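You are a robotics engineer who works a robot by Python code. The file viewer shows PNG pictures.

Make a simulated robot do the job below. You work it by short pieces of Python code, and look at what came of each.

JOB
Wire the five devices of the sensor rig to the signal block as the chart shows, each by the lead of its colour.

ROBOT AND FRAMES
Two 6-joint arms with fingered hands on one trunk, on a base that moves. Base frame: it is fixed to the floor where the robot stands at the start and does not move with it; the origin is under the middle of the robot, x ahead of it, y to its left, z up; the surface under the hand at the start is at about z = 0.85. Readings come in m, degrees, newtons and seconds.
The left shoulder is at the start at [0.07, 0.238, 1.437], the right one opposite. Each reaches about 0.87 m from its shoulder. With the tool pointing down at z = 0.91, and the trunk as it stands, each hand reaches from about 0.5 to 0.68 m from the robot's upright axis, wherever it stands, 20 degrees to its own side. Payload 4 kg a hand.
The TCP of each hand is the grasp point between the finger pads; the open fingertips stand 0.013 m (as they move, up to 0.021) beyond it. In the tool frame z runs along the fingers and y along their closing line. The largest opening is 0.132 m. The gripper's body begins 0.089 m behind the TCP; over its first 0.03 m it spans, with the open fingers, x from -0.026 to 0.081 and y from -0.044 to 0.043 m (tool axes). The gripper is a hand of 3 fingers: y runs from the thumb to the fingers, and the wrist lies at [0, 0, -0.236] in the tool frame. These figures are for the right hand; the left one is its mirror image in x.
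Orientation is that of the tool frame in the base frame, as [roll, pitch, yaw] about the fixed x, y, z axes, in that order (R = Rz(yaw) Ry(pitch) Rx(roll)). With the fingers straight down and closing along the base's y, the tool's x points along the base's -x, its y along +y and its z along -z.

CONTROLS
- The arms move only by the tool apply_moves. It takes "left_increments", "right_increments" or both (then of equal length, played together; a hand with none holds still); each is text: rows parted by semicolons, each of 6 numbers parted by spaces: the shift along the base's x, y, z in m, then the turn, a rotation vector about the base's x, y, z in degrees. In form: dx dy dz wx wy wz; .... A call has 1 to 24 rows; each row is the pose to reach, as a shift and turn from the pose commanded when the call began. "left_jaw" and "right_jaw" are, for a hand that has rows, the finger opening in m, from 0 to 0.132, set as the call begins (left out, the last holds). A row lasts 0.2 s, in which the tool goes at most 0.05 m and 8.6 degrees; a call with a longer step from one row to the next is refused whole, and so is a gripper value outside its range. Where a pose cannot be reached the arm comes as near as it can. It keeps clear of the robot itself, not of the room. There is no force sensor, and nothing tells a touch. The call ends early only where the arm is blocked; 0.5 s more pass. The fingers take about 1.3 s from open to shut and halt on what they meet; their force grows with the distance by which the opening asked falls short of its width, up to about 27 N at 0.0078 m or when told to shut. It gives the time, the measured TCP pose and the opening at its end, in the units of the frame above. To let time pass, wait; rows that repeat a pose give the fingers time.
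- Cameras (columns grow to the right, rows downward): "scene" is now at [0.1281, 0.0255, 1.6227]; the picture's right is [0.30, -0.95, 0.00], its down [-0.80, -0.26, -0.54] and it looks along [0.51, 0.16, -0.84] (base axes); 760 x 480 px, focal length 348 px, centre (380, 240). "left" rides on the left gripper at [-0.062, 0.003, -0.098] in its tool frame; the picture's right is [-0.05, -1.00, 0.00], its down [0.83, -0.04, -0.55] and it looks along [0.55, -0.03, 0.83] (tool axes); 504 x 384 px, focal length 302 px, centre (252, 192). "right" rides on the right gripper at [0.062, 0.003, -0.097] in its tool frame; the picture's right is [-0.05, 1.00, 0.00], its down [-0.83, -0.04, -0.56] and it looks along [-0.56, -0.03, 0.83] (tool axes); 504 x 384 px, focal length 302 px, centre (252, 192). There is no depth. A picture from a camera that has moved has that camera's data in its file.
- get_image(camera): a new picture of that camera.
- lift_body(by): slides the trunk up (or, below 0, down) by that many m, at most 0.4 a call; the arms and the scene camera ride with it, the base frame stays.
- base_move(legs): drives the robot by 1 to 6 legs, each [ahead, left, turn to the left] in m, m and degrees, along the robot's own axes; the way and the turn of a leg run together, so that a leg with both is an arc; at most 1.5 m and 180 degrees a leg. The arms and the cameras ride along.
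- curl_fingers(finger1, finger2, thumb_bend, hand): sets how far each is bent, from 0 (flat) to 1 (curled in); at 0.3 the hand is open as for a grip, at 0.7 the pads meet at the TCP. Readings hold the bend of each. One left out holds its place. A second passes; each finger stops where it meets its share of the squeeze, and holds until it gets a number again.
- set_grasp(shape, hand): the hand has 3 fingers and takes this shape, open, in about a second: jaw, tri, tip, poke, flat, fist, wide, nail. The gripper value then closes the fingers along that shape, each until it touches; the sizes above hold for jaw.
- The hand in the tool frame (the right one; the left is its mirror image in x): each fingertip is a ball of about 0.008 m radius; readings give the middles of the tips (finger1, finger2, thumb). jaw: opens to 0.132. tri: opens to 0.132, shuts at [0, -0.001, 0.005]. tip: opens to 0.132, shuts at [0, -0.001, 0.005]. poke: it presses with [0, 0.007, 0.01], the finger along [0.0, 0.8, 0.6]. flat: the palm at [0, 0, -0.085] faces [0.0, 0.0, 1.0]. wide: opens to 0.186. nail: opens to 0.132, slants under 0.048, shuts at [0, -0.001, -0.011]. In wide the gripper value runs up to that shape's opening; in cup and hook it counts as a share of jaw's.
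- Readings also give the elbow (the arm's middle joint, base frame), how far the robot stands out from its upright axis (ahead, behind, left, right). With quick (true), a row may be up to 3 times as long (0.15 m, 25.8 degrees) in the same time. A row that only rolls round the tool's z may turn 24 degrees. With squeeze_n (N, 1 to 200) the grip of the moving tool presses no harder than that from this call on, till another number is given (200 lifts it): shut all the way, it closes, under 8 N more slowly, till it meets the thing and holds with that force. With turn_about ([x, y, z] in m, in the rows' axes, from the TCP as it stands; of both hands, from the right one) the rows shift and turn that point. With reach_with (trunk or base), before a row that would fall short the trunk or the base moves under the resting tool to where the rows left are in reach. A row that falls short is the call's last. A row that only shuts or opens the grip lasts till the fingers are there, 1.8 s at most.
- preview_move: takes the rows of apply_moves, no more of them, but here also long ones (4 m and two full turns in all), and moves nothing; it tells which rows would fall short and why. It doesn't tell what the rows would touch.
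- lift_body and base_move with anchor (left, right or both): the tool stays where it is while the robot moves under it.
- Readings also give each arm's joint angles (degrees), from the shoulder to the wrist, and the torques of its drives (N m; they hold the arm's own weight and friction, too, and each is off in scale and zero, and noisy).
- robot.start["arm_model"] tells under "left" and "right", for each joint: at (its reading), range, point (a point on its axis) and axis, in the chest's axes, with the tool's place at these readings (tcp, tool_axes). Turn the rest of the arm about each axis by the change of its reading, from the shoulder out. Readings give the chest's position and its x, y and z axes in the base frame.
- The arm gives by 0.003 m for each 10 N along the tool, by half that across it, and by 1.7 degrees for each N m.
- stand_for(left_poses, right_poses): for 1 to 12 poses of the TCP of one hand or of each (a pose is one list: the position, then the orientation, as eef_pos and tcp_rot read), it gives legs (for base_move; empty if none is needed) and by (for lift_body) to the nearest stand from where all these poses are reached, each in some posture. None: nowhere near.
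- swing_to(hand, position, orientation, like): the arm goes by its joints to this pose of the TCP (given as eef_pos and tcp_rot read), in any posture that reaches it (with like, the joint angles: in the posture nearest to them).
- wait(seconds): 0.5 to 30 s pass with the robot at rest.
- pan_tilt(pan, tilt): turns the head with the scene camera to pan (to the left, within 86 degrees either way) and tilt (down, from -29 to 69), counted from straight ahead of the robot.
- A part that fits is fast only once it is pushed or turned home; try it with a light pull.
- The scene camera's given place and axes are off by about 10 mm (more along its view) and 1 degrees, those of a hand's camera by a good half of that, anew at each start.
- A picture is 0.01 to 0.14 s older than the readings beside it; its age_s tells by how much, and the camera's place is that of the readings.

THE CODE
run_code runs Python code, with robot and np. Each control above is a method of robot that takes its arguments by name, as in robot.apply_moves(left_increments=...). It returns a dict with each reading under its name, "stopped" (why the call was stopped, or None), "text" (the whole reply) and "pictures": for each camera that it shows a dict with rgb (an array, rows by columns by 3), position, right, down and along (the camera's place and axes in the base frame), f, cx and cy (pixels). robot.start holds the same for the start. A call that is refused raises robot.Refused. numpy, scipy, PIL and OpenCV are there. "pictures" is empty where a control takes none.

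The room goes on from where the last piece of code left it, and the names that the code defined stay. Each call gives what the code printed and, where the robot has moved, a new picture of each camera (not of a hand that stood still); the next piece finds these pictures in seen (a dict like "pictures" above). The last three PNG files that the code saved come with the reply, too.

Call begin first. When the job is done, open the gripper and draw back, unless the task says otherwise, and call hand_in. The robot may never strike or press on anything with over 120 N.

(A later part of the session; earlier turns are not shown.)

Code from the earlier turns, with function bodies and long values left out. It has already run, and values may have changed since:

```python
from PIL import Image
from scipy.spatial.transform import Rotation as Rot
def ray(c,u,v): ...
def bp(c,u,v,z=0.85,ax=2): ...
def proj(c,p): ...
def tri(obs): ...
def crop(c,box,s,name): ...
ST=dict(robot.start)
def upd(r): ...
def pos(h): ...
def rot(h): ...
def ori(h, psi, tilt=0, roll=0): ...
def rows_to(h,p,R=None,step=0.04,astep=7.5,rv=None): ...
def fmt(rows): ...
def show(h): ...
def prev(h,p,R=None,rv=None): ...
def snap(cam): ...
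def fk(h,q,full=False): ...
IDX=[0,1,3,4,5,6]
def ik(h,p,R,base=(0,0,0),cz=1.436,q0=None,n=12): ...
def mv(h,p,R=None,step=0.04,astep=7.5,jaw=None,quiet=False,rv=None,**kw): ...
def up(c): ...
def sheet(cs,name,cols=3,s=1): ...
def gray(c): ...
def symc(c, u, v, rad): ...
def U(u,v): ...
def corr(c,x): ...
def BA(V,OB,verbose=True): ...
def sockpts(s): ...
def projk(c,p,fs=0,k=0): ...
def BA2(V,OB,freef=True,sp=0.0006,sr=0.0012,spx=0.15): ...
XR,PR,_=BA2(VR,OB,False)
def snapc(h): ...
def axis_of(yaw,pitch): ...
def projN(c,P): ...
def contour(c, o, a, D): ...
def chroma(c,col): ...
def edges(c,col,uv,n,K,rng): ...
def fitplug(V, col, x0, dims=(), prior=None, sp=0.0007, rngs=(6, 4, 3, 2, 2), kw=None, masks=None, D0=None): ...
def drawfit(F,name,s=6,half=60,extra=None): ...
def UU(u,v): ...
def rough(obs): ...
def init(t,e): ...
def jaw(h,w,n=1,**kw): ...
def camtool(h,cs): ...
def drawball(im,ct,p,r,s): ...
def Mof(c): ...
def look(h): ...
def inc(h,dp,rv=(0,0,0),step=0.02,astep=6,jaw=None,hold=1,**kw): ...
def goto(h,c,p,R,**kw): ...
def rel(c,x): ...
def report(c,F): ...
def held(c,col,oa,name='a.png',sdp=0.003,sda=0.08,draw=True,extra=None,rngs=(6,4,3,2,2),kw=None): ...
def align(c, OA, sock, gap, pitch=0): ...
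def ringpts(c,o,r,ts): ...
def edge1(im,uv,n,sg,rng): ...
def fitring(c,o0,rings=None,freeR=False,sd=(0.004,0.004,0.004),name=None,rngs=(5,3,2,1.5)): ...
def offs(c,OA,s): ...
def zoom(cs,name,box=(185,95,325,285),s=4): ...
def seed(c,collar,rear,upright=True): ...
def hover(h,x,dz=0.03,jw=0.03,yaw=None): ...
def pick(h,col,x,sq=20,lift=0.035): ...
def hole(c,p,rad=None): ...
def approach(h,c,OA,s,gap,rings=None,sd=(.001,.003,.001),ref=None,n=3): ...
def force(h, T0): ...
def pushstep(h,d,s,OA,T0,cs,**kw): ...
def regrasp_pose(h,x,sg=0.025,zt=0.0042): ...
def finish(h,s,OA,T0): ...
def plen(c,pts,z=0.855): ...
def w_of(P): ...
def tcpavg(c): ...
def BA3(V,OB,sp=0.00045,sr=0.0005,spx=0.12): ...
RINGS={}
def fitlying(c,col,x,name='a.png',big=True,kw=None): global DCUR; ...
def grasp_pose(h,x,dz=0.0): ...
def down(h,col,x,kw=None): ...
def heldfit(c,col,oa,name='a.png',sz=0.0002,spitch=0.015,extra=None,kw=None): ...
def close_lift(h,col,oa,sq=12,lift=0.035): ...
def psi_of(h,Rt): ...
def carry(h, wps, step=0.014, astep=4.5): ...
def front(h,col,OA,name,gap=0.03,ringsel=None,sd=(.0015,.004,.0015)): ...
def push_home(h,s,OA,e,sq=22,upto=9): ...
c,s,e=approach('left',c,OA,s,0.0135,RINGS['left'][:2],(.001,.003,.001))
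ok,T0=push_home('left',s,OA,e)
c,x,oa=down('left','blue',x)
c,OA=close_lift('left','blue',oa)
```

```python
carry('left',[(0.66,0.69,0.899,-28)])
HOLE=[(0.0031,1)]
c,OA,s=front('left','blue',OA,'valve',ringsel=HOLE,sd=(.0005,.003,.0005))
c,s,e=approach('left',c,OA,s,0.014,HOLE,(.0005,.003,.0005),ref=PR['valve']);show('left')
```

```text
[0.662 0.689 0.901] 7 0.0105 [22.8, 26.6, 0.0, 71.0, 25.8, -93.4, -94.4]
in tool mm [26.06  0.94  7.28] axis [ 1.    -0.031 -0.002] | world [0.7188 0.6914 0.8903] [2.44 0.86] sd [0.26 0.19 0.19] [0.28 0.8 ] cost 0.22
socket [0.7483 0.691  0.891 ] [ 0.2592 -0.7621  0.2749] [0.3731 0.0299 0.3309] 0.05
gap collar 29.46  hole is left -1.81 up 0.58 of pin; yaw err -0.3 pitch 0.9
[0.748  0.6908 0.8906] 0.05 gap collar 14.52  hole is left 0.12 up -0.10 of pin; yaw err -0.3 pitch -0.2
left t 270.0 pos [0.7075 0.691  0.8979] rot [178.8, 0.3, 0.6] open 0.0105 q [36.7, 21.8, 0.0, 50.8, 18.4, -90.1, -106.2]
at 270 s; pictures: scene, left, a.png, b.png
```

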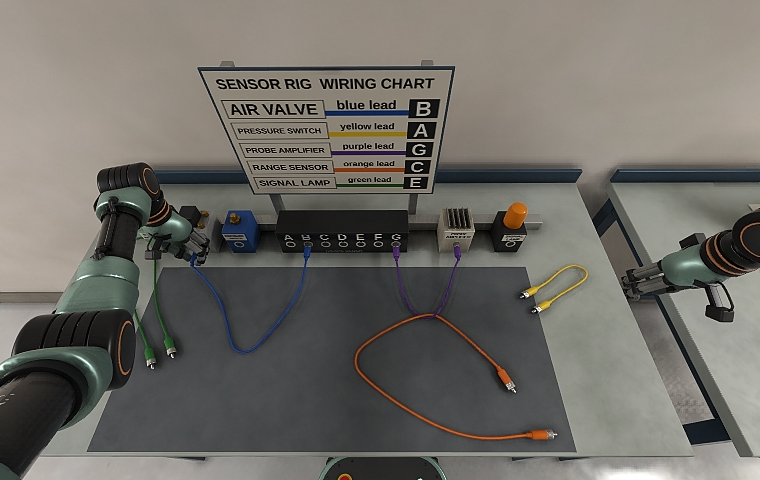

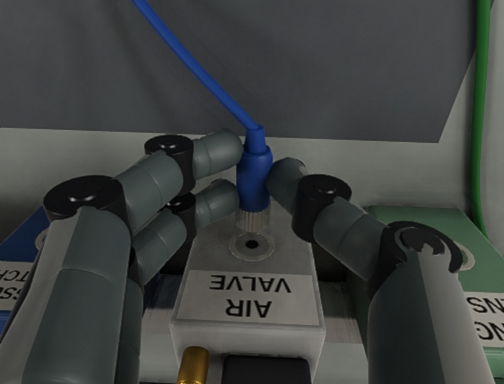

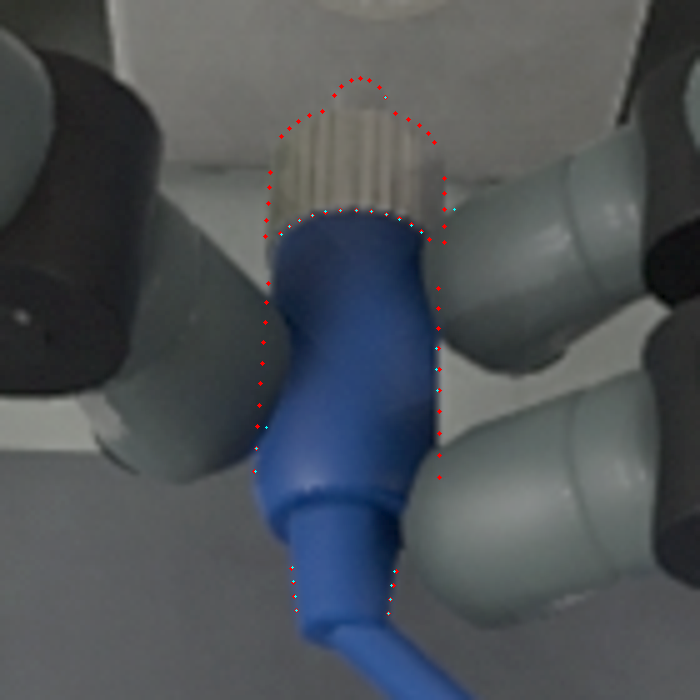

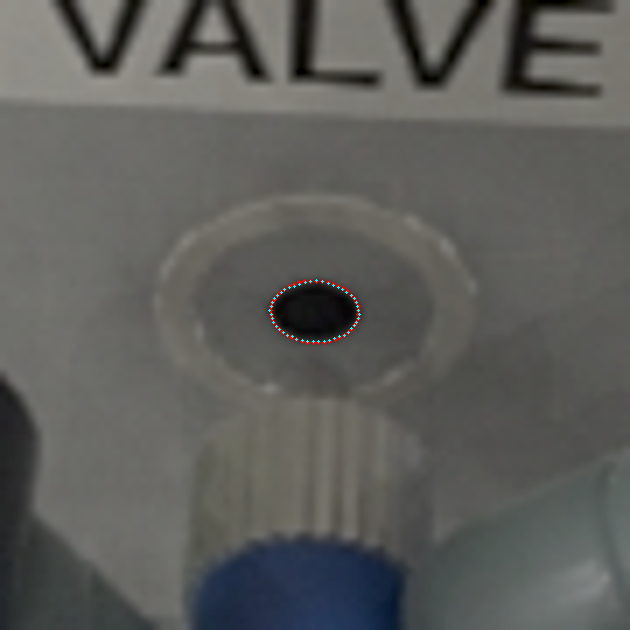

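```python
ok,T0=push_home('left',s,OA,e);print(ok)
```

```text
F [2.2 0.1 1.8] open 0.0113 gap collar 6.53  hole is left -0.23 up -0.00 of pin; yaw err -0.3 pitch -0.3
F [5.5 0.1 2.2] open 0.0105 gap collar 4.28  hole is left 0.21 up 0.31 of pin; yaw err -0.1 pitch -0.5
F [ 8.4 -0.5  4.1] open 0.0105 gap collar 3.48  hole is left -0.29 up 0.50 of pin; yaw err -0.2 pitch -0.7
F [ 7.6 -0.8  4. ] open 0.0104 gap collar -1.10  hole is left 0.37 up 0.44 of pin; yaw err -0.3 pitch -0.6
True
at 275 s; pictures: scene, left, a.png
```

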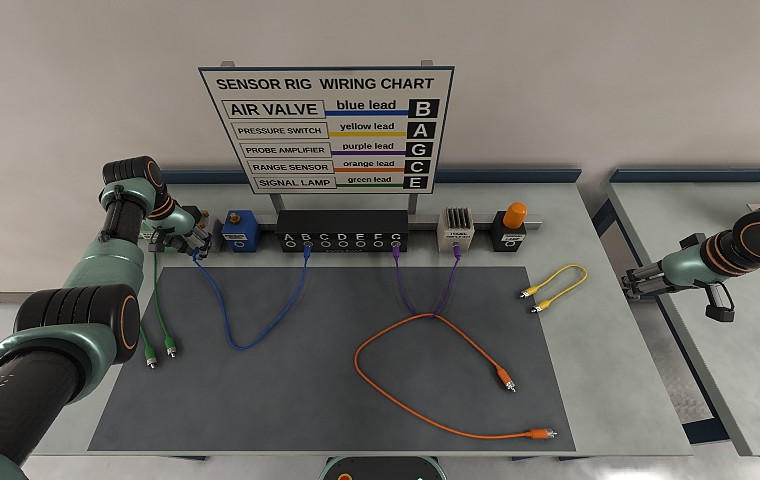

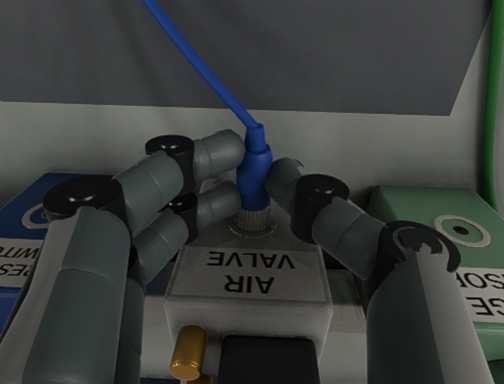

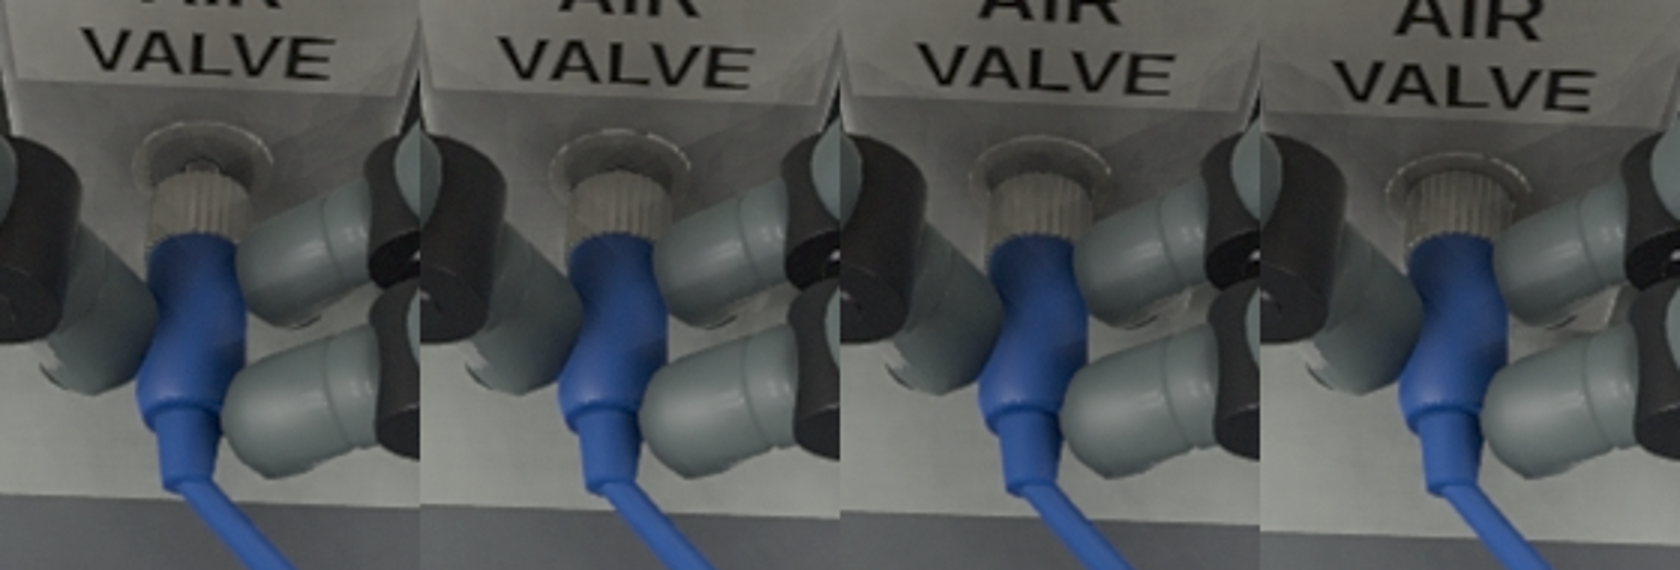

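```python
c=finish('left',s,OA,T0)
mv('left',[0.60,0.72,1.03],ori('left',3,10))
r=upd(robot.pan_tilt(pan=80,tilt=45));Image.fromarray(snap('scene')['rgb']).save('b.png')
r=upd(robot.pan_tilt(pan=-80,tilt=45));Image.fromarray(snap('scene')['rgb']).save('c.png')
r=upd(robot.pan_tilt(pan=0,tilt=55))
```

```text
F [7.9 0.1 3.5] open 0.0104 gap collar -1.92  hole is left -0.55 up -0.55 of pin; yaw err -0.3 pitch -0.6
F [ 3.8 -0.2  3.9] open 0.0102 gap collar -0.55  hole is left -0.07 up -0.83 of pin; yaw err -0.3 pitch -0.4
F [-2.6  1.1  1.3] open 0.0104 gap collar 0.27  hole is left -0.61 up -0.52 of pin; yaw err -0.4 pitch -0.1
open 0.0281 [0.62, 0.62, 0.62] [[-0.0115, 0.0206, 0.0048], [0.0126, 0.0222, 0.0045], [-0.0004, -0.023, 0.0036]] None
left t 283.0 pos [0.5963 0.7205 1.0297] rot [-179.9, -9.8, 3.4] open 0.028 q [5.5, 55.7, 0.0, 102.7, 55.4, -92.8, -79.4]
at 290 s; pictures: scene, left, a.png, b.png, c.png
```

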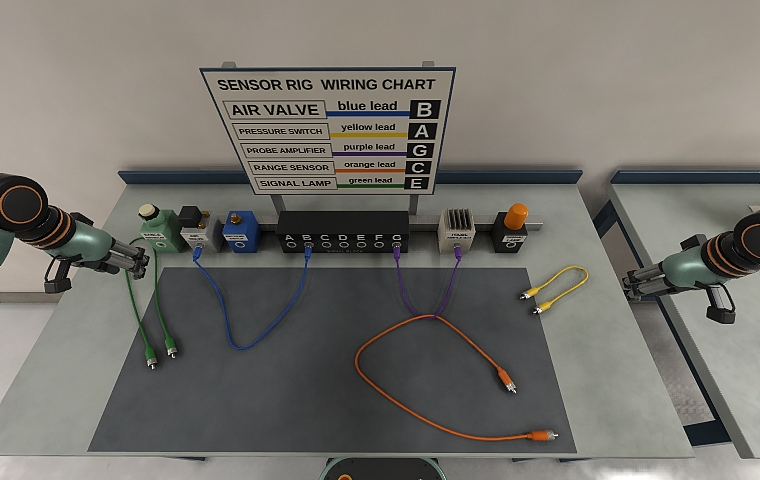

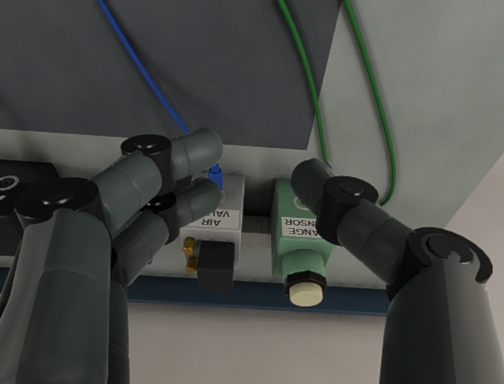

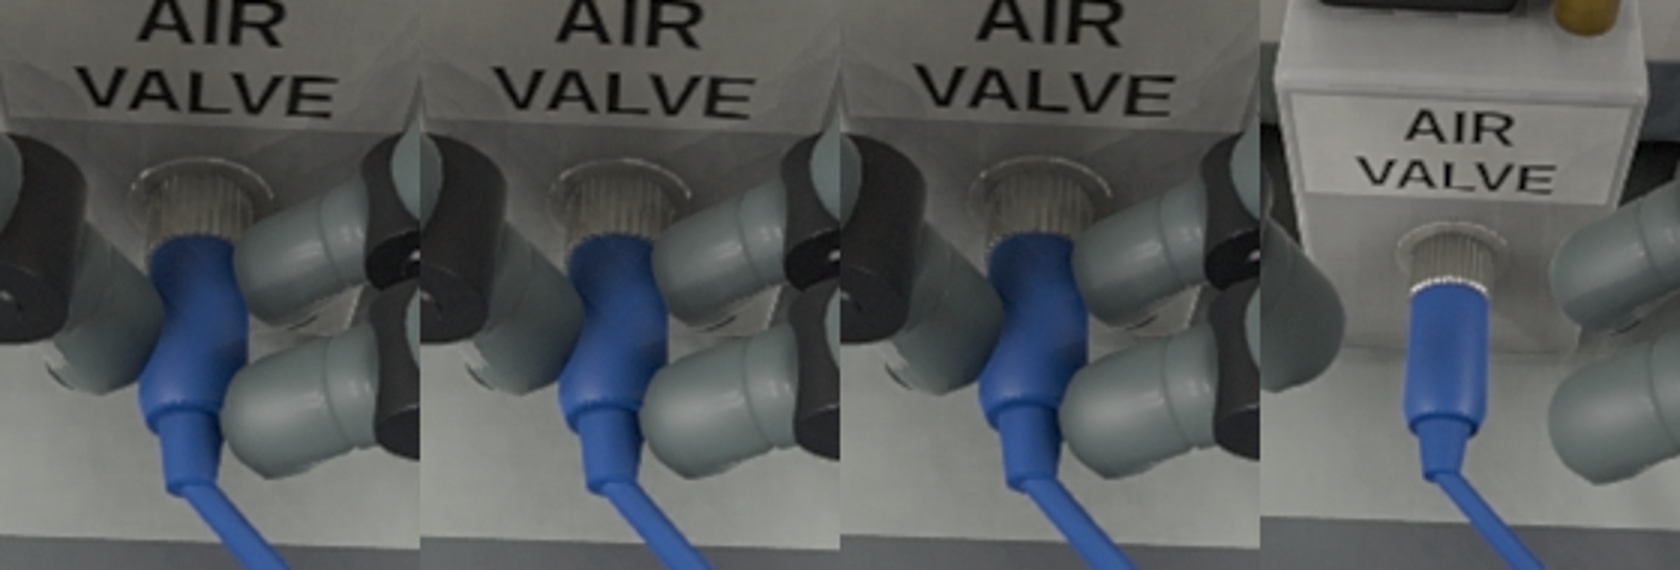

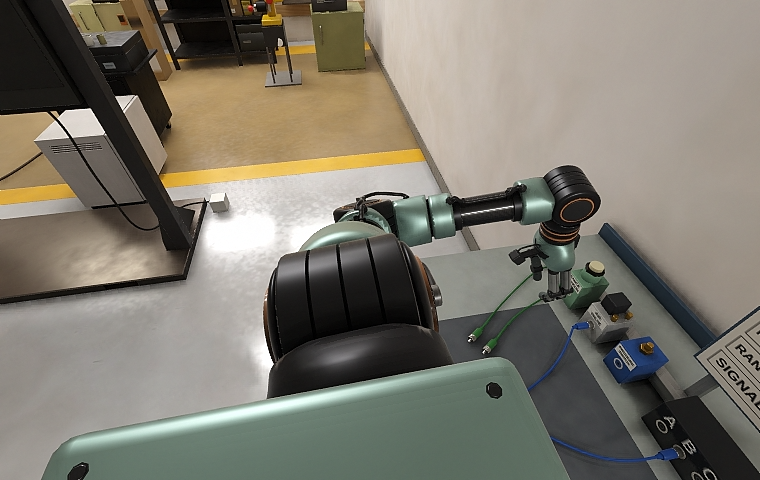

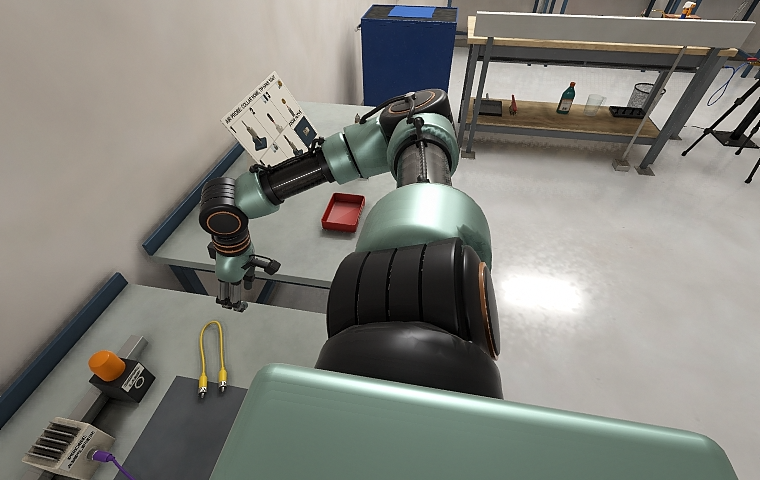

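```python
sc=snap('scene')
ga=seed(sc,(173,354),(168,338),False);gb=seed(sc,(152,364),(148,348),False);print(ga,gb,np.degrees([ga[3],gb[3]]))
cz=ST['chest position'][2];show('right')
qq=[20,10,0,80,10,-100,60]
for b in [(-0.05,0.62,32),(-0.03,0.66,30),(0.0,0.70,25),(-0.05,0.70,25)]:
    print(b,[ik('right',p,ori('right',ps),b,cz+0.04,q0=qq) for p,ps in [([0.50,0.695,0.865],-148),([0.50,0.695,0.93],-148),([0.48,0.74,0.865],-148),([0.48,0.74,0.93],-148),([0.45,0.55,0.93],-100),([0.46,0.40,0.93],-60)]])
```

```text
[ 0.4754  0.6639  0.8595 -2.5029  0.0262] [ 0.4533  0.6982  0.8595 -2.52    0.0262] [-143.4052 -144.388 ]
right t 289.7 pos [ 0.6032 -0.2229  1.0199] rot [-179.8, 10.1, -177.1] open 0.0284 q [-20.7, 86.2, 0.0, 111.3, 74.1, -63.0, -65.3]
(-0.05, 0.62, 32) [[array([ 16.,  -1.,  74.,  -1., -91.,  90.])], [array([  16.,   -1.,   86.,   -1., -102.,   90.])], [array([ 18.,  -7.,  72.,  -7., -90.,  92.])], [array([  18.,   -8.,   83.,   -8., -101.,   91.])], [array([  -5.,   21.,  109.,   22., -102.,   49.])], [array([-29.,  63., 109.,  56., -71.,  20.])]]
(-0.03, 0.66, 30) [[array([ 10.,  -0.,  82.,  -0., -93.,  88.])], [array([  11.,   -0.,   93.,   -0., -104.,   88.])], [array([ 12.,  -7.,  80.,  -7., -92.,  89.])], [array([  12.,   -8.,   91.,   -8., -103.,   88.])], [array([ -11.,   26.,  113.,   26., -100.,   50.])], [array([-40.,  76., 110.,  62., -58.,  23.])]]
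(0.0, 0.7, 25) [[array([  6.,  -3.,  88.,  -3., -94.,  83.])], [array([   7.,   -4.,   99.,   -4., -105.,   82.])], [array([  6., -11.,  86., -11., -93.,  84.])], [array([   7.,  -13.,   97.,  -13., -104.,   81.])], [array([ -14.,   26.,  116.,   25., -100.,   46.])], [array([-42.,  78., 111.,  62., -56.,  20.])]]
(-0.05, 0.7, 25) [[array([ 14.,   0.,  77.,   0., -91.,  83.])], [array([  15.,    0.,   88.,    0., -103.,   83.])], [array([ 15.,  -6.,  76.,  -6., -91.,  85.])], [array([  15.,   -7.,   87.,   -7., -102.,   83.])], [array([  -5.,   26.,  107.,   26., -100.,   43.])], [array([-23.,  62., 102.,  58., -73.,   6.])]]
at 290 s; pictures: none, as the robot has not moved
```

```python
def base_to(x,y,th,anchor=None,order='lt'):
    b=ST['robot x, y, heading'];d=Rot.from_euler('z',-b[2],degrees=True).apply([x-b[0],y-b[1],0])
    if order=='tl':
        d=Rot.from_euler('z',-th,degrees=True).apply([x-b[0],y-b[1],0]);legs=[[0,0,th-b[2]],[d[0],d[1],0]]
    else: legs=[[d[0],d[1],0],[0,0,th-b[2]]]
    legs=[[float(round(v,4)) for v in l] for l in legs if abs(l[0])+abs(l[1])>0.004 or abs(l[2])>0.7]
    r=upd(robot.base_move(legs=legs,**({'anchor':anchor} if anchor else {})));print('base',ST['robot x, y, heading'],r['stopped'],[l for l in r['text'].split('\n') if not l.startswith(('left_','right_','chest','head','stands','time','trunk','robot'))]);return r
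upd(robot.lift_body(by=0.04))
mv('right',[0.66,-0.09,1.0],ori('right',-20))
base_to(-0.04,0.70,25)
show('right')
mv('right',[0.50,0.66,0.94],ori('right',-144),rv=[0,0,-144-psi_of('right',rot('right'))])
c=look('right');sheet([c],'a.png',1,2)
```

```text
right t 292.9 pos [ 0.659  -0.0885  1.002 ] rot [-180.0, -0.2, 159.9] open 0.0284 q [15.8, 19.5, 0.0, 97.2, 20.5, -112.7, -63.9]
base [-0.0409, 0.6913, 25.3] None []
right t 296.9 pos [0.5454 0.5912 1.0034] rot [-179.8, -0.2, -178.2] open 0.0284 q [15.9, 19.5, 0.0, 97.3, 20.4, -112.8, -64.0]
right t 301.4 pos [0.5004 0.6594 0.9402] rot [179.8, 0.0, 36.1] open 0.0284 q [10.8, 3.8, 0.0, 95.3, 3.8, -105.9, 79.5]
at 301 s; pictures: scene, right, left, a.png
```

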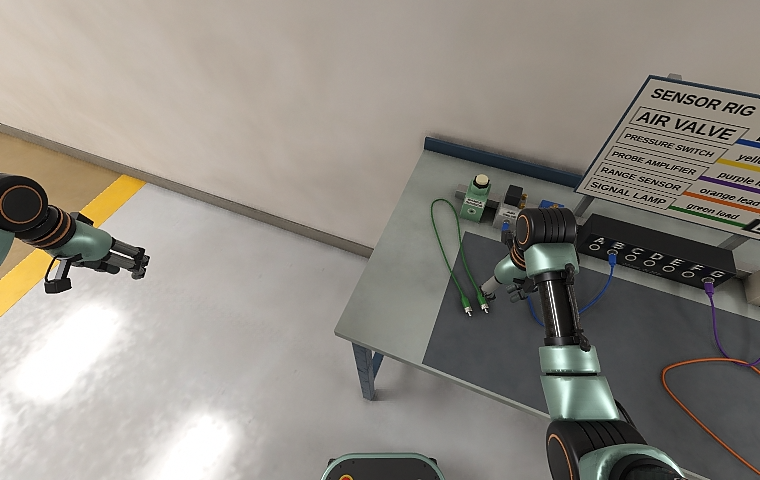

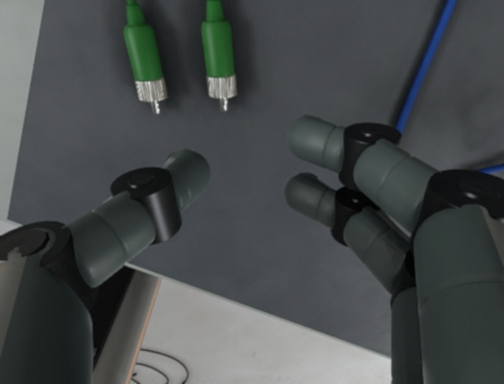

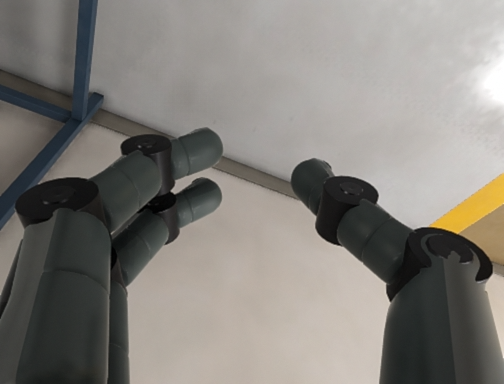

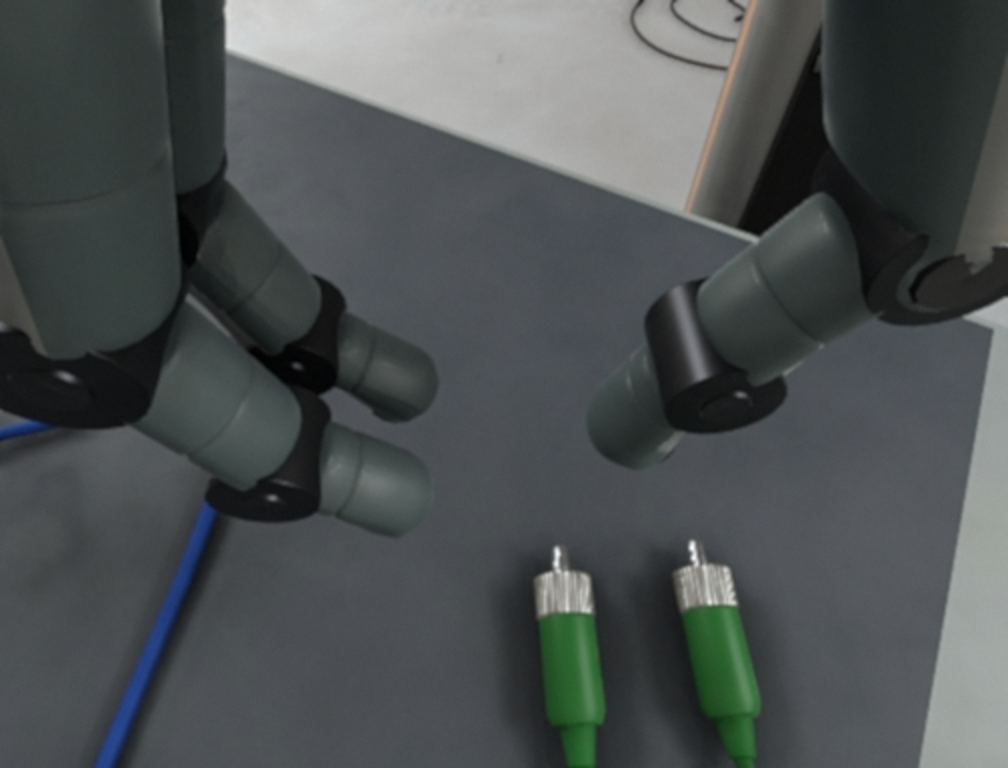

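```python
def hover(h,x,dz=0.03,jw=0.03):
    p,R=grasp_pose(h,x,dz);c=look(h)
    inc(h,p-c['tcp'],(R*c['Rt'].inv()).as_rotvec(degrees=True),step=0.03,astep=7.5,jaw=jw);show(h);return look(h)
x=seed(c,(564/2,592/2),(578/2,745/2));gb=seed(c,(705/2,585/2),(738/2,735/2));print(x,gb)
c=hover('right',x,0.03);x=fitlying(c,'green',x)
c,x,oa=down('right','green',x)
c,OA=close_lift('right','green',oa)
```

```text
[ 0.4943  0.6744  0.8595 -2.5283  0.0262] [ 0.4708  0.707   0.8595 -2.528   0.0262]
right t 302.7 pos [0.5145 0.6901 0.8934] rot [179.0, 2.4, 35.3] open 0.0303 q [16.2, -0.6, 0.0, 79.9, -1.9, -98.2, 79.7]
in tool mm [-20.07  -0.28  35.01] axis [-1.     0.008  0.019] | world [0.4966 0.6759 0.8593] [-144.25    1.3 ] sd [0.11 0.09 0.19] [0.12 0.27] cost 0.30
   radii 7.44 7.58
in tool mm [-24.95  -1.58  22.62] axis [-1.    -0.002  0.02 ] | world [0.4957 0.6758 0.8594] [-144.29    1.34] sd [0.13 0.1  0.19] [0.12 0.26] cost 0.24
   radii 7.43 7.74
in tool mm [-25.46  -1.33   6.34] axis [-1.    -0.001  0.019] | world [0.4961 0.6763 0.8594] [-144.22    1.35] sd [0.14 0.11 0.19] [0.11 0.24] cost 0.18
   radii 7.52 7.76
   d [-0.9  0.3 -0.2] F [ 0.1 -0.4 -0.8] z 0.8647
open 0.0174 [0.66, 0.64, 0.64] [[0.0128, 0.015, 0.005], [-0.0119, 0.0172, 0.0046], [-0.0001, -0.0178, 0.0038]] None
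in tool mm [-25.03  -1.31   6.38] axis [-0.999 -0.004  0.036] | world [0.4964 0.6764 0.8594] [-144.36    0.39] sd [0.18 0.12 0.19] [0.12 0.43] cost 0.31
in tool mm [-24.28  -1.06   6.35] axis [-0.999  0.037  0.035] | world [0.497  0.6765 0.8947] [-142.07    0.51] sd [2.11 1.73 0.2 ] [0.71 0.86] cost 0.33
opening 0.0 [[0.0122, 0.001, 0.0035], [-0.0116, 0.0025, 0.0041], [0.0002, -0.0031, 0.0021]]
at 307 s; pictures: scene, right, a.png, b.png, c.png
```

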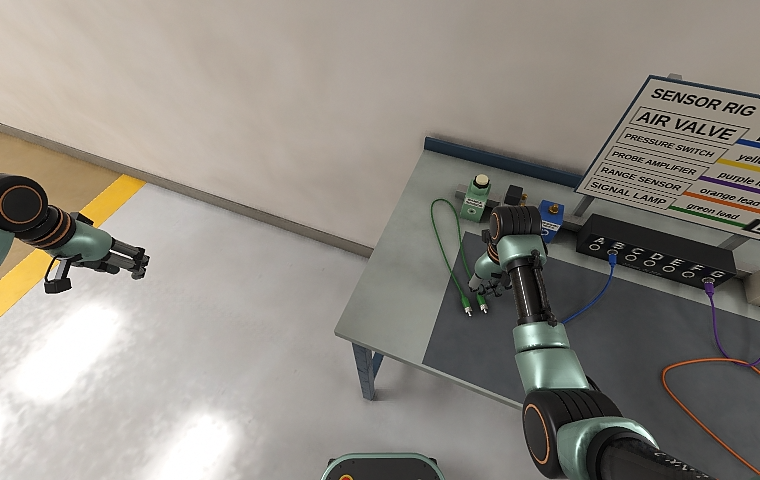

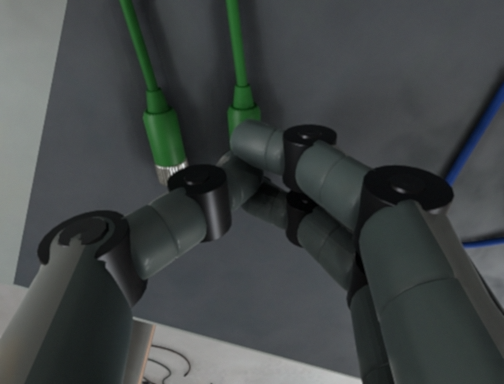

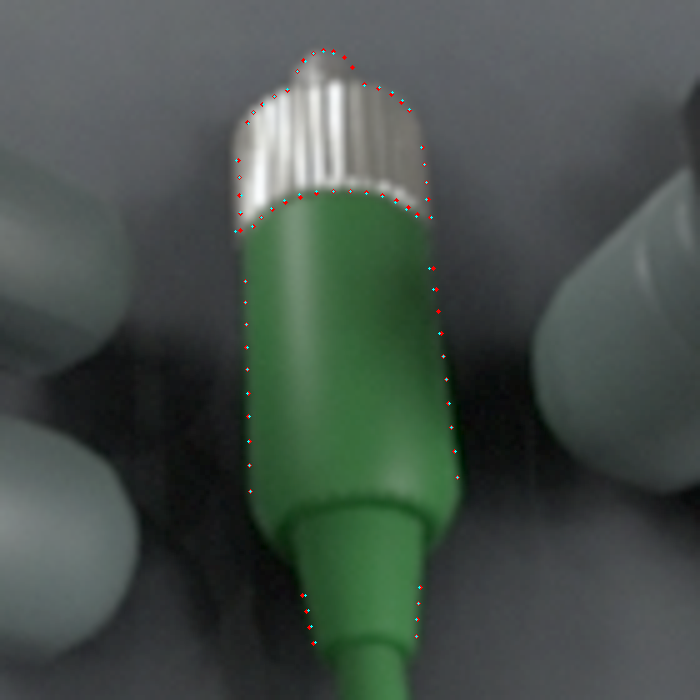

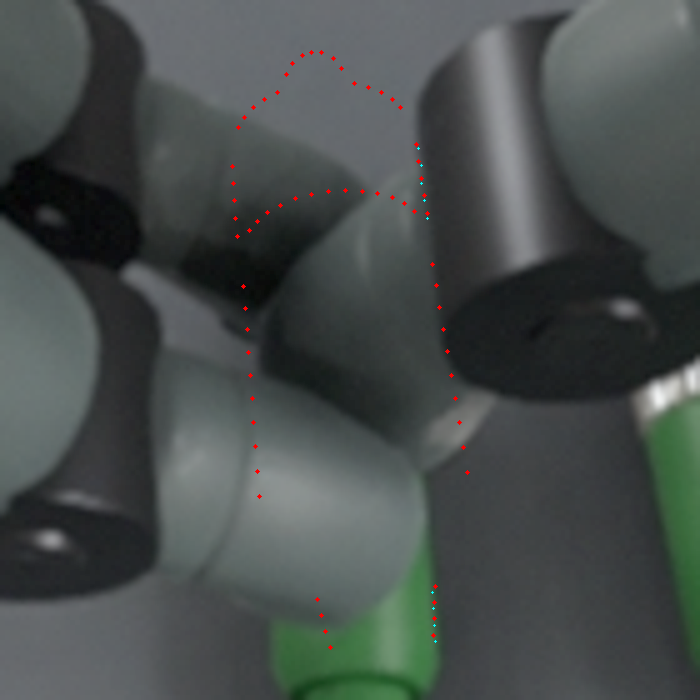

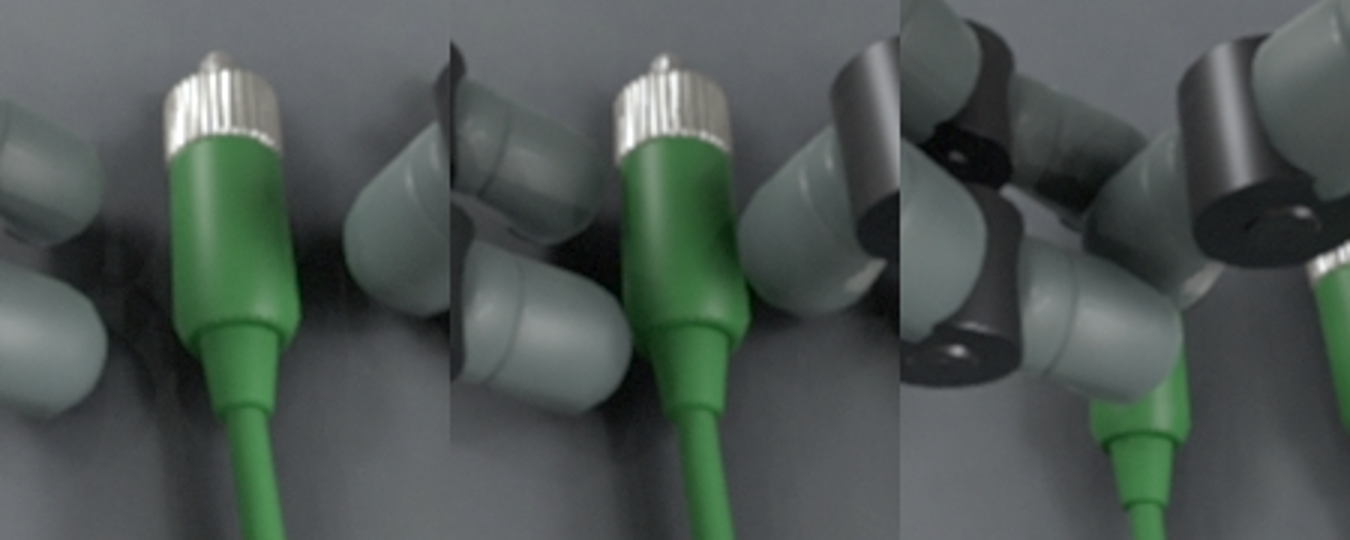

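```python
def close_lift(h,col,oa,sq=12,lift=0.035):
    cs=[look(h)];jaw(h,0.0,n=5,squeeze_n=sq)
    for k in range(3):
        o=ST[h+'_opening'];upd(robot.wait(seconds=0.5))
        if abs(ST[h+'_opening']-o)<0.0005 and o<0.013: break
    print('settled',ST[h+'_opening'],ST[h+'_fingertips'])
    c=look(h);cs.append(c);oa=heldfit(c,col,oa,'b.png')
    if not 0.009<ST[h+'_opening']<0.013: print('BAD GRIP');zoom(cs,'c.png',(180,130,330,310),3);return c,oa
    inc(h,[0,0,lift],step=0.007)
    c=look(h);cs.append(c);oa=heldfit(c,col,oa,'b.png');print('opening',ST[h+'_opening'],ST[h+'_fingertips'])
    zoom(cs,'c.png',(180,130,330,310),3)
    return c,oa
jaw('right',0.03,n=6)
c=look('right');x=fitlying(c,'green',x)
c,x,oa=down('right','green',x)
c,OA=close_lift('right','green',oa)
```

```text
open 0.0291 [0.61, 0.61, 0.61] [[0.0123, 0.0224, 0.0051], [-0.0122, 0.0229, 0.0051], [-0.0003, -0.0243, 0.0046]] None
in tool mm [-24.61  -3.07  41.66] axis [-1.    -0.015  0.021] | world [0.4947 0.6766 0.8594] [-145.03    1.3 ] sd [0.12 0.09 0.19] [0.12 0.26] cost 0.27
   radii 7.53 7.8
in tool mm [-23.9   -1.17  21.22] axis [-1.    -0.005  0.023] | world [0.4943 0.6765 0.8594] [-145.24    1.29] sd [0.13 0.1  0.2 ] [0.13 0.27] cost 0.45
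   radii 7.44 7.68
in tool mm [-25.89  -0.3    7.24] axis [-1.     0.004  0.023] | world [0.4945 0.6772 0.8594] [-145.3     1.29] sd [0.15 0.1  0.19] [0.11 0.26] cost 0.29
   radii 7.52 7.78
   d [-0.8 -0.6 -1. ] F [0.1 0.2 1.1] z 0.8655
in tool mm [-25.14  -0.     6.77] axis [-1.     0.003  0.02 ] | world [0.4936 0.6771 0.8594] [-145.32    1.35] sd [0.15 0.1  0.19] [0.1  0.26] cost 0.25
   radii 7.55 7.78
   d [ 0.1 -0.4 -0.6] F [ 0.2 -0.2 -3.9] z 0.8651
open 0.0103 [0.67, 0.67, 0.67] [[0.0115, 0.0131, 0.0045], [-0.0116, 0.0129, 0.005], [0.0, -0.013, 0.0048]] None
settled 0.0104 [[0.0115, 0.0131, 0.0045], [-0.0116, 0.0129, 0.005], [0.0, -0.013, 0.0048]]
in tool mm [-25.68  -1.57   6.8 ] axis [-0.999 -0.049  0.013] | world [0.492  0.6782 0.8591] [-148.3     1.73] sd [0.18 0.11 0.19] [0.12 0.39] cost 0.35
in tool mm [-25.45  -1.54   6.87] axis [-0.998 -0.055  0.014] | world [0.4918 0.6776 0.8942] [-148.56    1.71] sd [0.19 0.12 0.19] [0.13 0.4 ] cost 0.35
opening 0.0096 [[0.0115, 0.0131, 0.0045], [-0.0116, 0.0129, 0.005], [0.0, -0.013, 0.0048]]
at 315 s; pictures: scene, right, a.png, b.png, c.png
```

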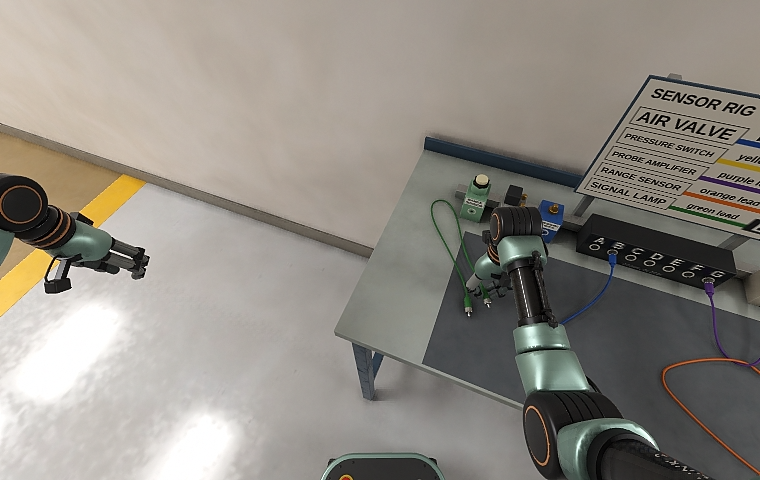

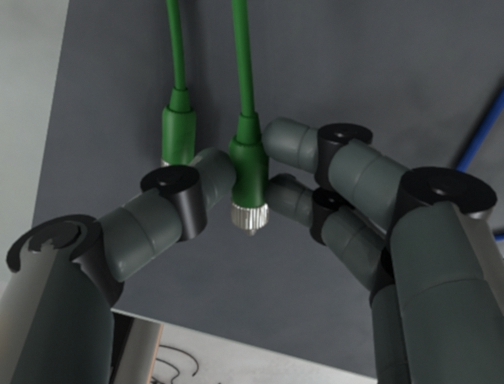

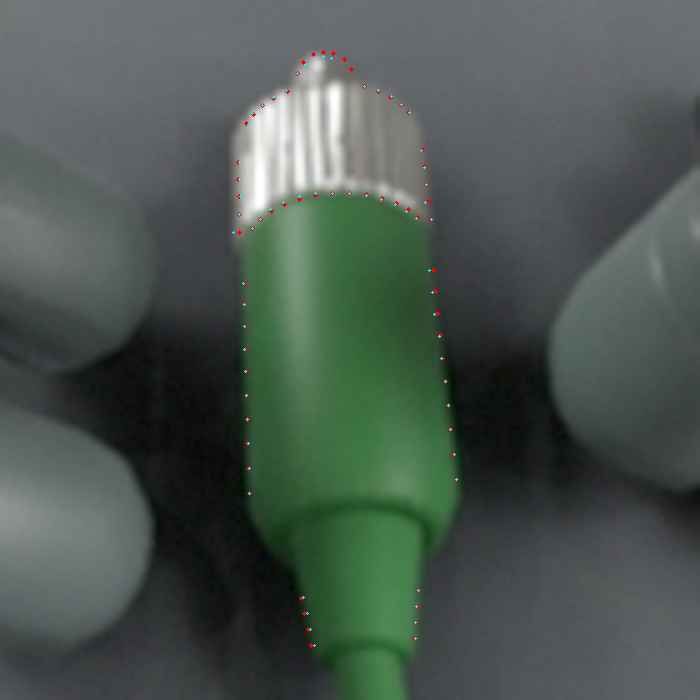

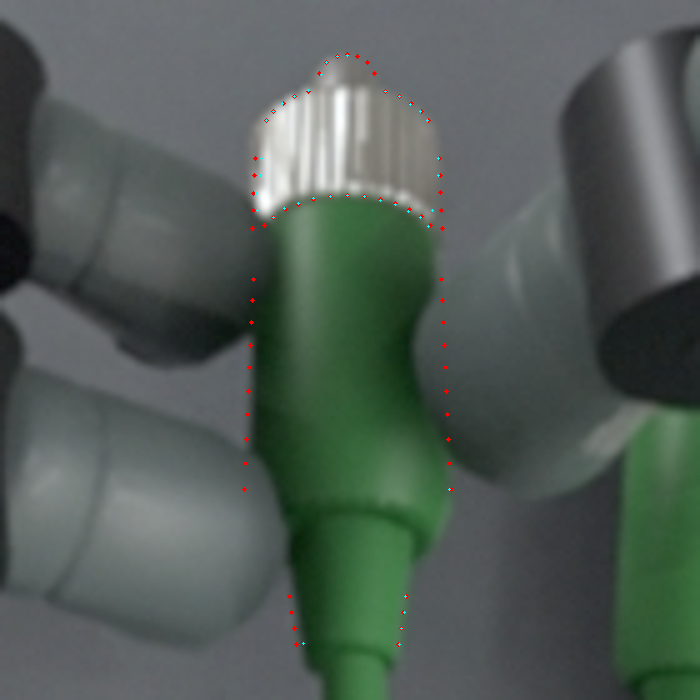

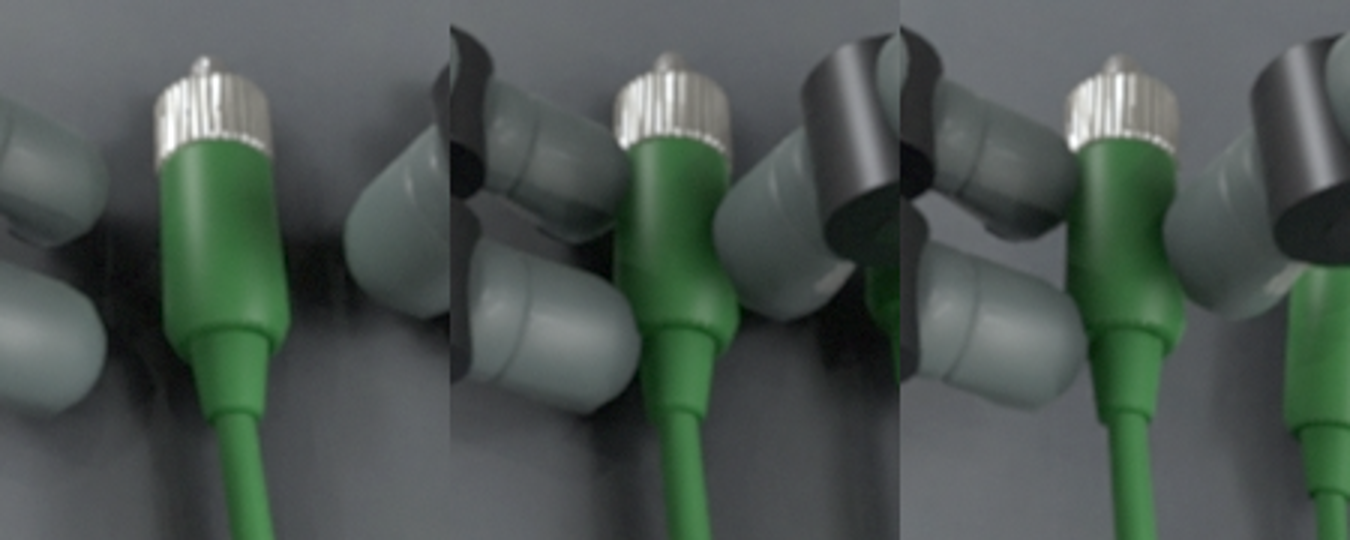

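```python
ok=carry('right',[(0.485,0.63,0.93,25),(0.48,0.53,0.95,30),(0.50,0.43,0.95,30),(0.56,0.35,0.93,30)])
```

```text
[0.484 0.629 0.93 ] -121 0.0096 [7.0, 6.4, 0.0, 97.9, 4.4, -106.3, 56.1]
[0.482 0.53  0.948] -90 0.0097 [-2.2, 27.6, 0.0, 107.0, 25.7, -103.5, 33.0]
[0.5   0.43  0.952] -61 0.0097 [-11.9, 52.0, 0.0, 103.3, 48.1, -86.1, 6.3]
[0.56  0.35  0.929] -31 0.0097 [-4.8, 54.0, 0.0, 81.6, 53.8, -78.2, -41.0]
at 323 s; pictures: scene, right
```

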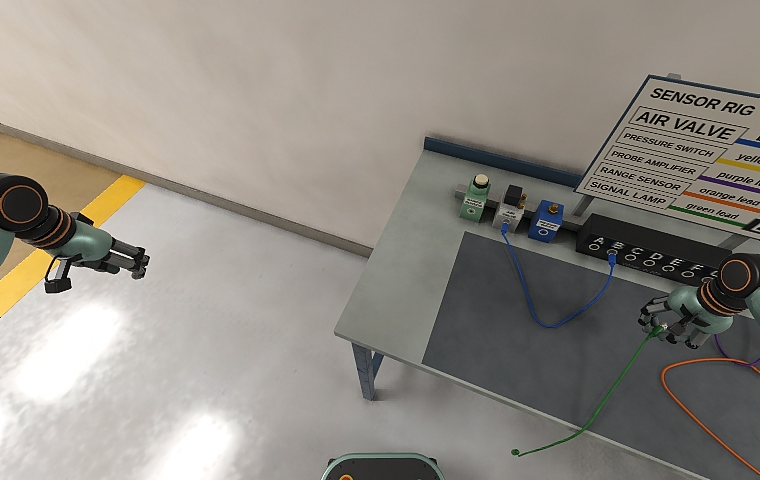

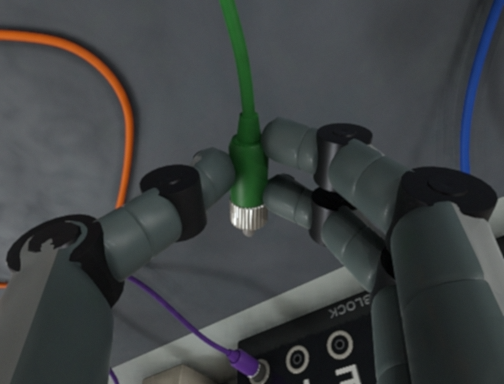

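```python
print(ST['trunk travel left (down, up)'])
r=upd(robot.lift_body(by=0.055,anchor='right'));print(ST['right_opening'],ST['chest position'])
b=ST['robot x, y, heading'];cz=ST['chest position'][2]
q=np.array(ST['right_joint angles'])
path=[([0.55,0.40,1.10],-15,22),([0.53,0.46,1.28],0,45),([0.52,0.52,1.45],8,68),([0.52,0.56,1.62],12,88),([0.52,0.58,1.66],12,90)]
for p,ps,t in path:
    so=ik('right',p,ori('right',ps,t),b,cz,q0=q);print(p,so)
    if so: q[IDX]=so[0]
sc=snap('scene');crop(sc,(460,300,720,480),4,'a.png')
```

```text
[-0.872, 0.068]
0.0101 [-0.0361, 0.6933, 1.4819]
[0.55, 0.4, 1.1] []
[0.53, 0.46, 1.28] []
[0.52, 0.52, 1.45] []
[0.52, 0.56, 1.62] []
[0.52, 0.58, 1.66] []
at 329 s; pictures: scene, left, a.png
```

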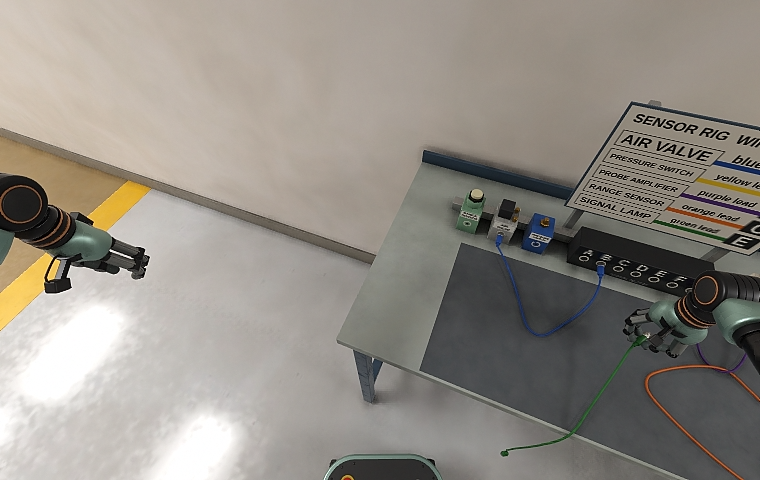

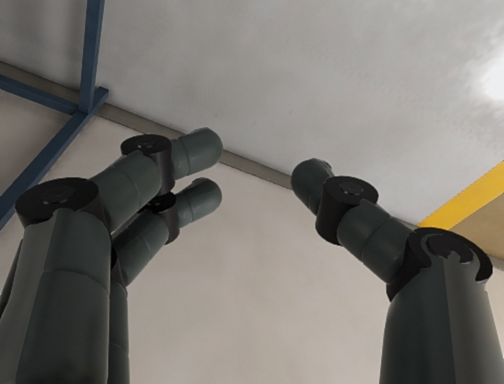

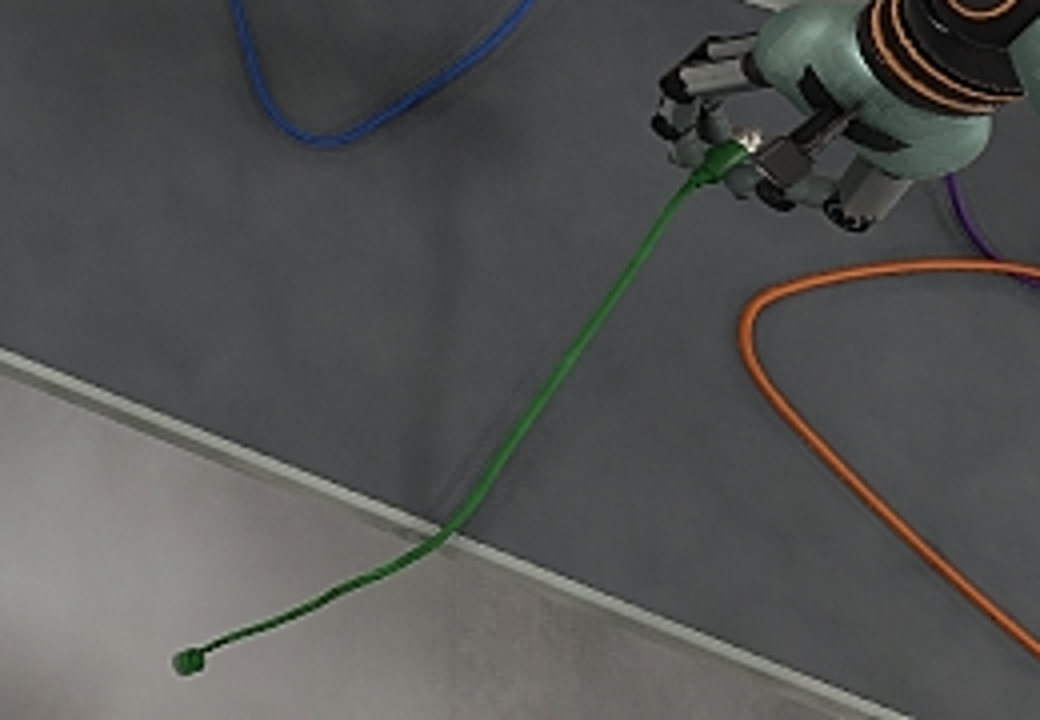

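```python
show('right');print(b,cz)
for p,ps,t in path: print(p,ik('right',p,ori('right',ps,t),b,cz,n=10))
rows=[np.r_[np.array(p)-pos('right'),(ori('right',ps,t)*rot('right').inv()).as_rotvec(degrees=True)] for p,ps,t in path]
print(robot.preview_move(right_increments=fmt(rows))['text'])
```

```text
right t 328.3 pos [0.5588 0.3496 0.9289] rot [179.3, 2.2, 149.3] open 0.0101 q [-0.8, 45.8, 0.0, 71.9, 46.4, -74.5, -47.2]
[-0.0409, 0.6913, 25.3] 1.4819
[0.55, 0.4, 1.1] []
[0.53, 0.46, 1.28] []
[0.52, 0.52, 1.45] []
[0.52, 0.56, 1.62] []
[0.52, 0.58, 1.66] []
right hand would fall short: row 1, 2, 3, 4, 5 (row 1: the arm can't take that pose from this posture; short by 0.029 m and 4.0 degrees; the last pose is in reach with the trunk moved by -0.3 m; with reach_with the robot looks for a place from which the rows are in reach)
right fingertips at the last pose, as now bent (base frame): [[0.523, 0.594, 1.648], [0.523, 0.595, 1.672], [0.527, 0.569, 1.66]]
at 333 s; pictures: scene
```

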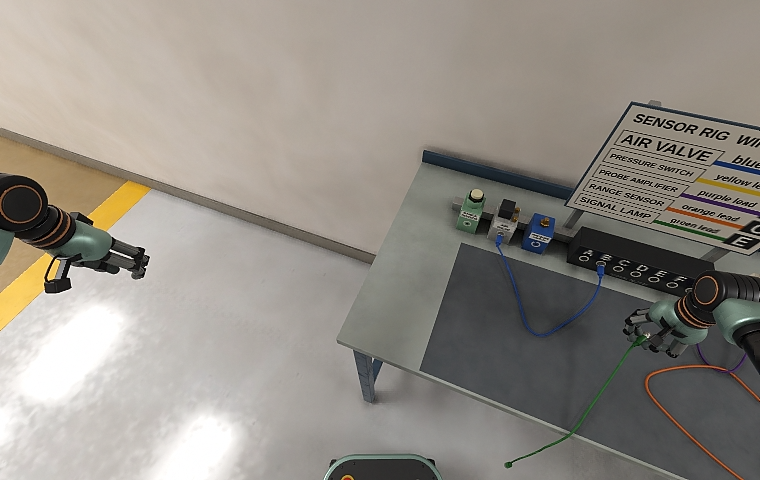

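```python
for bb in [(-0.10,0.60,3),(-0.14,0.60,3)]:
  for czz in (1.48,1.40):
    q=np.array([20,0,0,80,0,-100,-90.]);out=[]
    for z,t in [(0.93,2),(1.05,20),(1.2,40),(1.35,60),(1.5,78),(1.62,90),(1.68,90)]:
        so=ik('right',[0.55,0.39,z],ori('right',3,t),bb,czz,q0=q);out.append((z,t,so[0].astype(int).tolist() if so else None))
        if so: q[IDX]=so[0]
    print(bb,czz,out)
```

```text
(-0.1, 0.6, 3) 1.48 [(0.93, 2, None), (1.05, 20, [27, 1, 79, 1, -87, -90]), (1.2, 40, [23, 2, 107, 2, -91, -89]), (1.35, 60, [28, 3, 122, 2, -90, -89]), (1.5, 78, [39, 3, 126, 2, -87, -88]), (1.62, 90, [52, 3, 122, 2, -85, -89]), (1.68, 90, [63, 2, 116, 2, -90, -89])]
(-0.1, 0.6, 3) 1.4 [(0.93, 2, [43, 1, 48, 1, -89, -91]), (1.05, 20, [32, 1, 87, 1, -99, -90]), (1.2, 40, [33, 2, 110, 2, -103, -89]), (1.35, 60, [41, 3, 120, 2, -101, -89]), (1.5, 78, [54, 3, 121, 2, -97, -89]), (1.62, 90, [67, 2, 114, 2, -91, -89]), (1.68, 90, [78, 2, 105, 2, -94, -90])]
(-0.14, 0.6, 3) 1.48 [(0.93, 2, None), (1.05, 20, [35, 1, 66, 1, -82, -91]), (1.2, 40, [29, 2, 97, 2, -87, -90]), (1.35, 60, [32, 3, 113, 2, -85, -89]), (1.5, 78, [42, 3, 117, 2, -82, -89]), (1.62, 90, [54, 3, 114, 2, -78, -89]), (1.68, 90, [65, 2, 108, 2, -83, -89])]
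(-0.14, 0.6, 3) 1.4 [(0.93, 2, None), (1.05, 20, [39, 1, 75, 1, -94, -90]), (1.2, 40, [38, 2, 100, 2, -98, -90]), (1.35, 60, [44, 3, 111, 2, -96, -89]), (1.5, 78, [56, 3, 112, 2, -90, -89]), (1.62, 90, [68, 2, 106, 2, -84, -89]), (1.68, 90, [79, 2, 98, 2, -86, -90])]
at 333 s; pictures: none, as the robot has not moved
```

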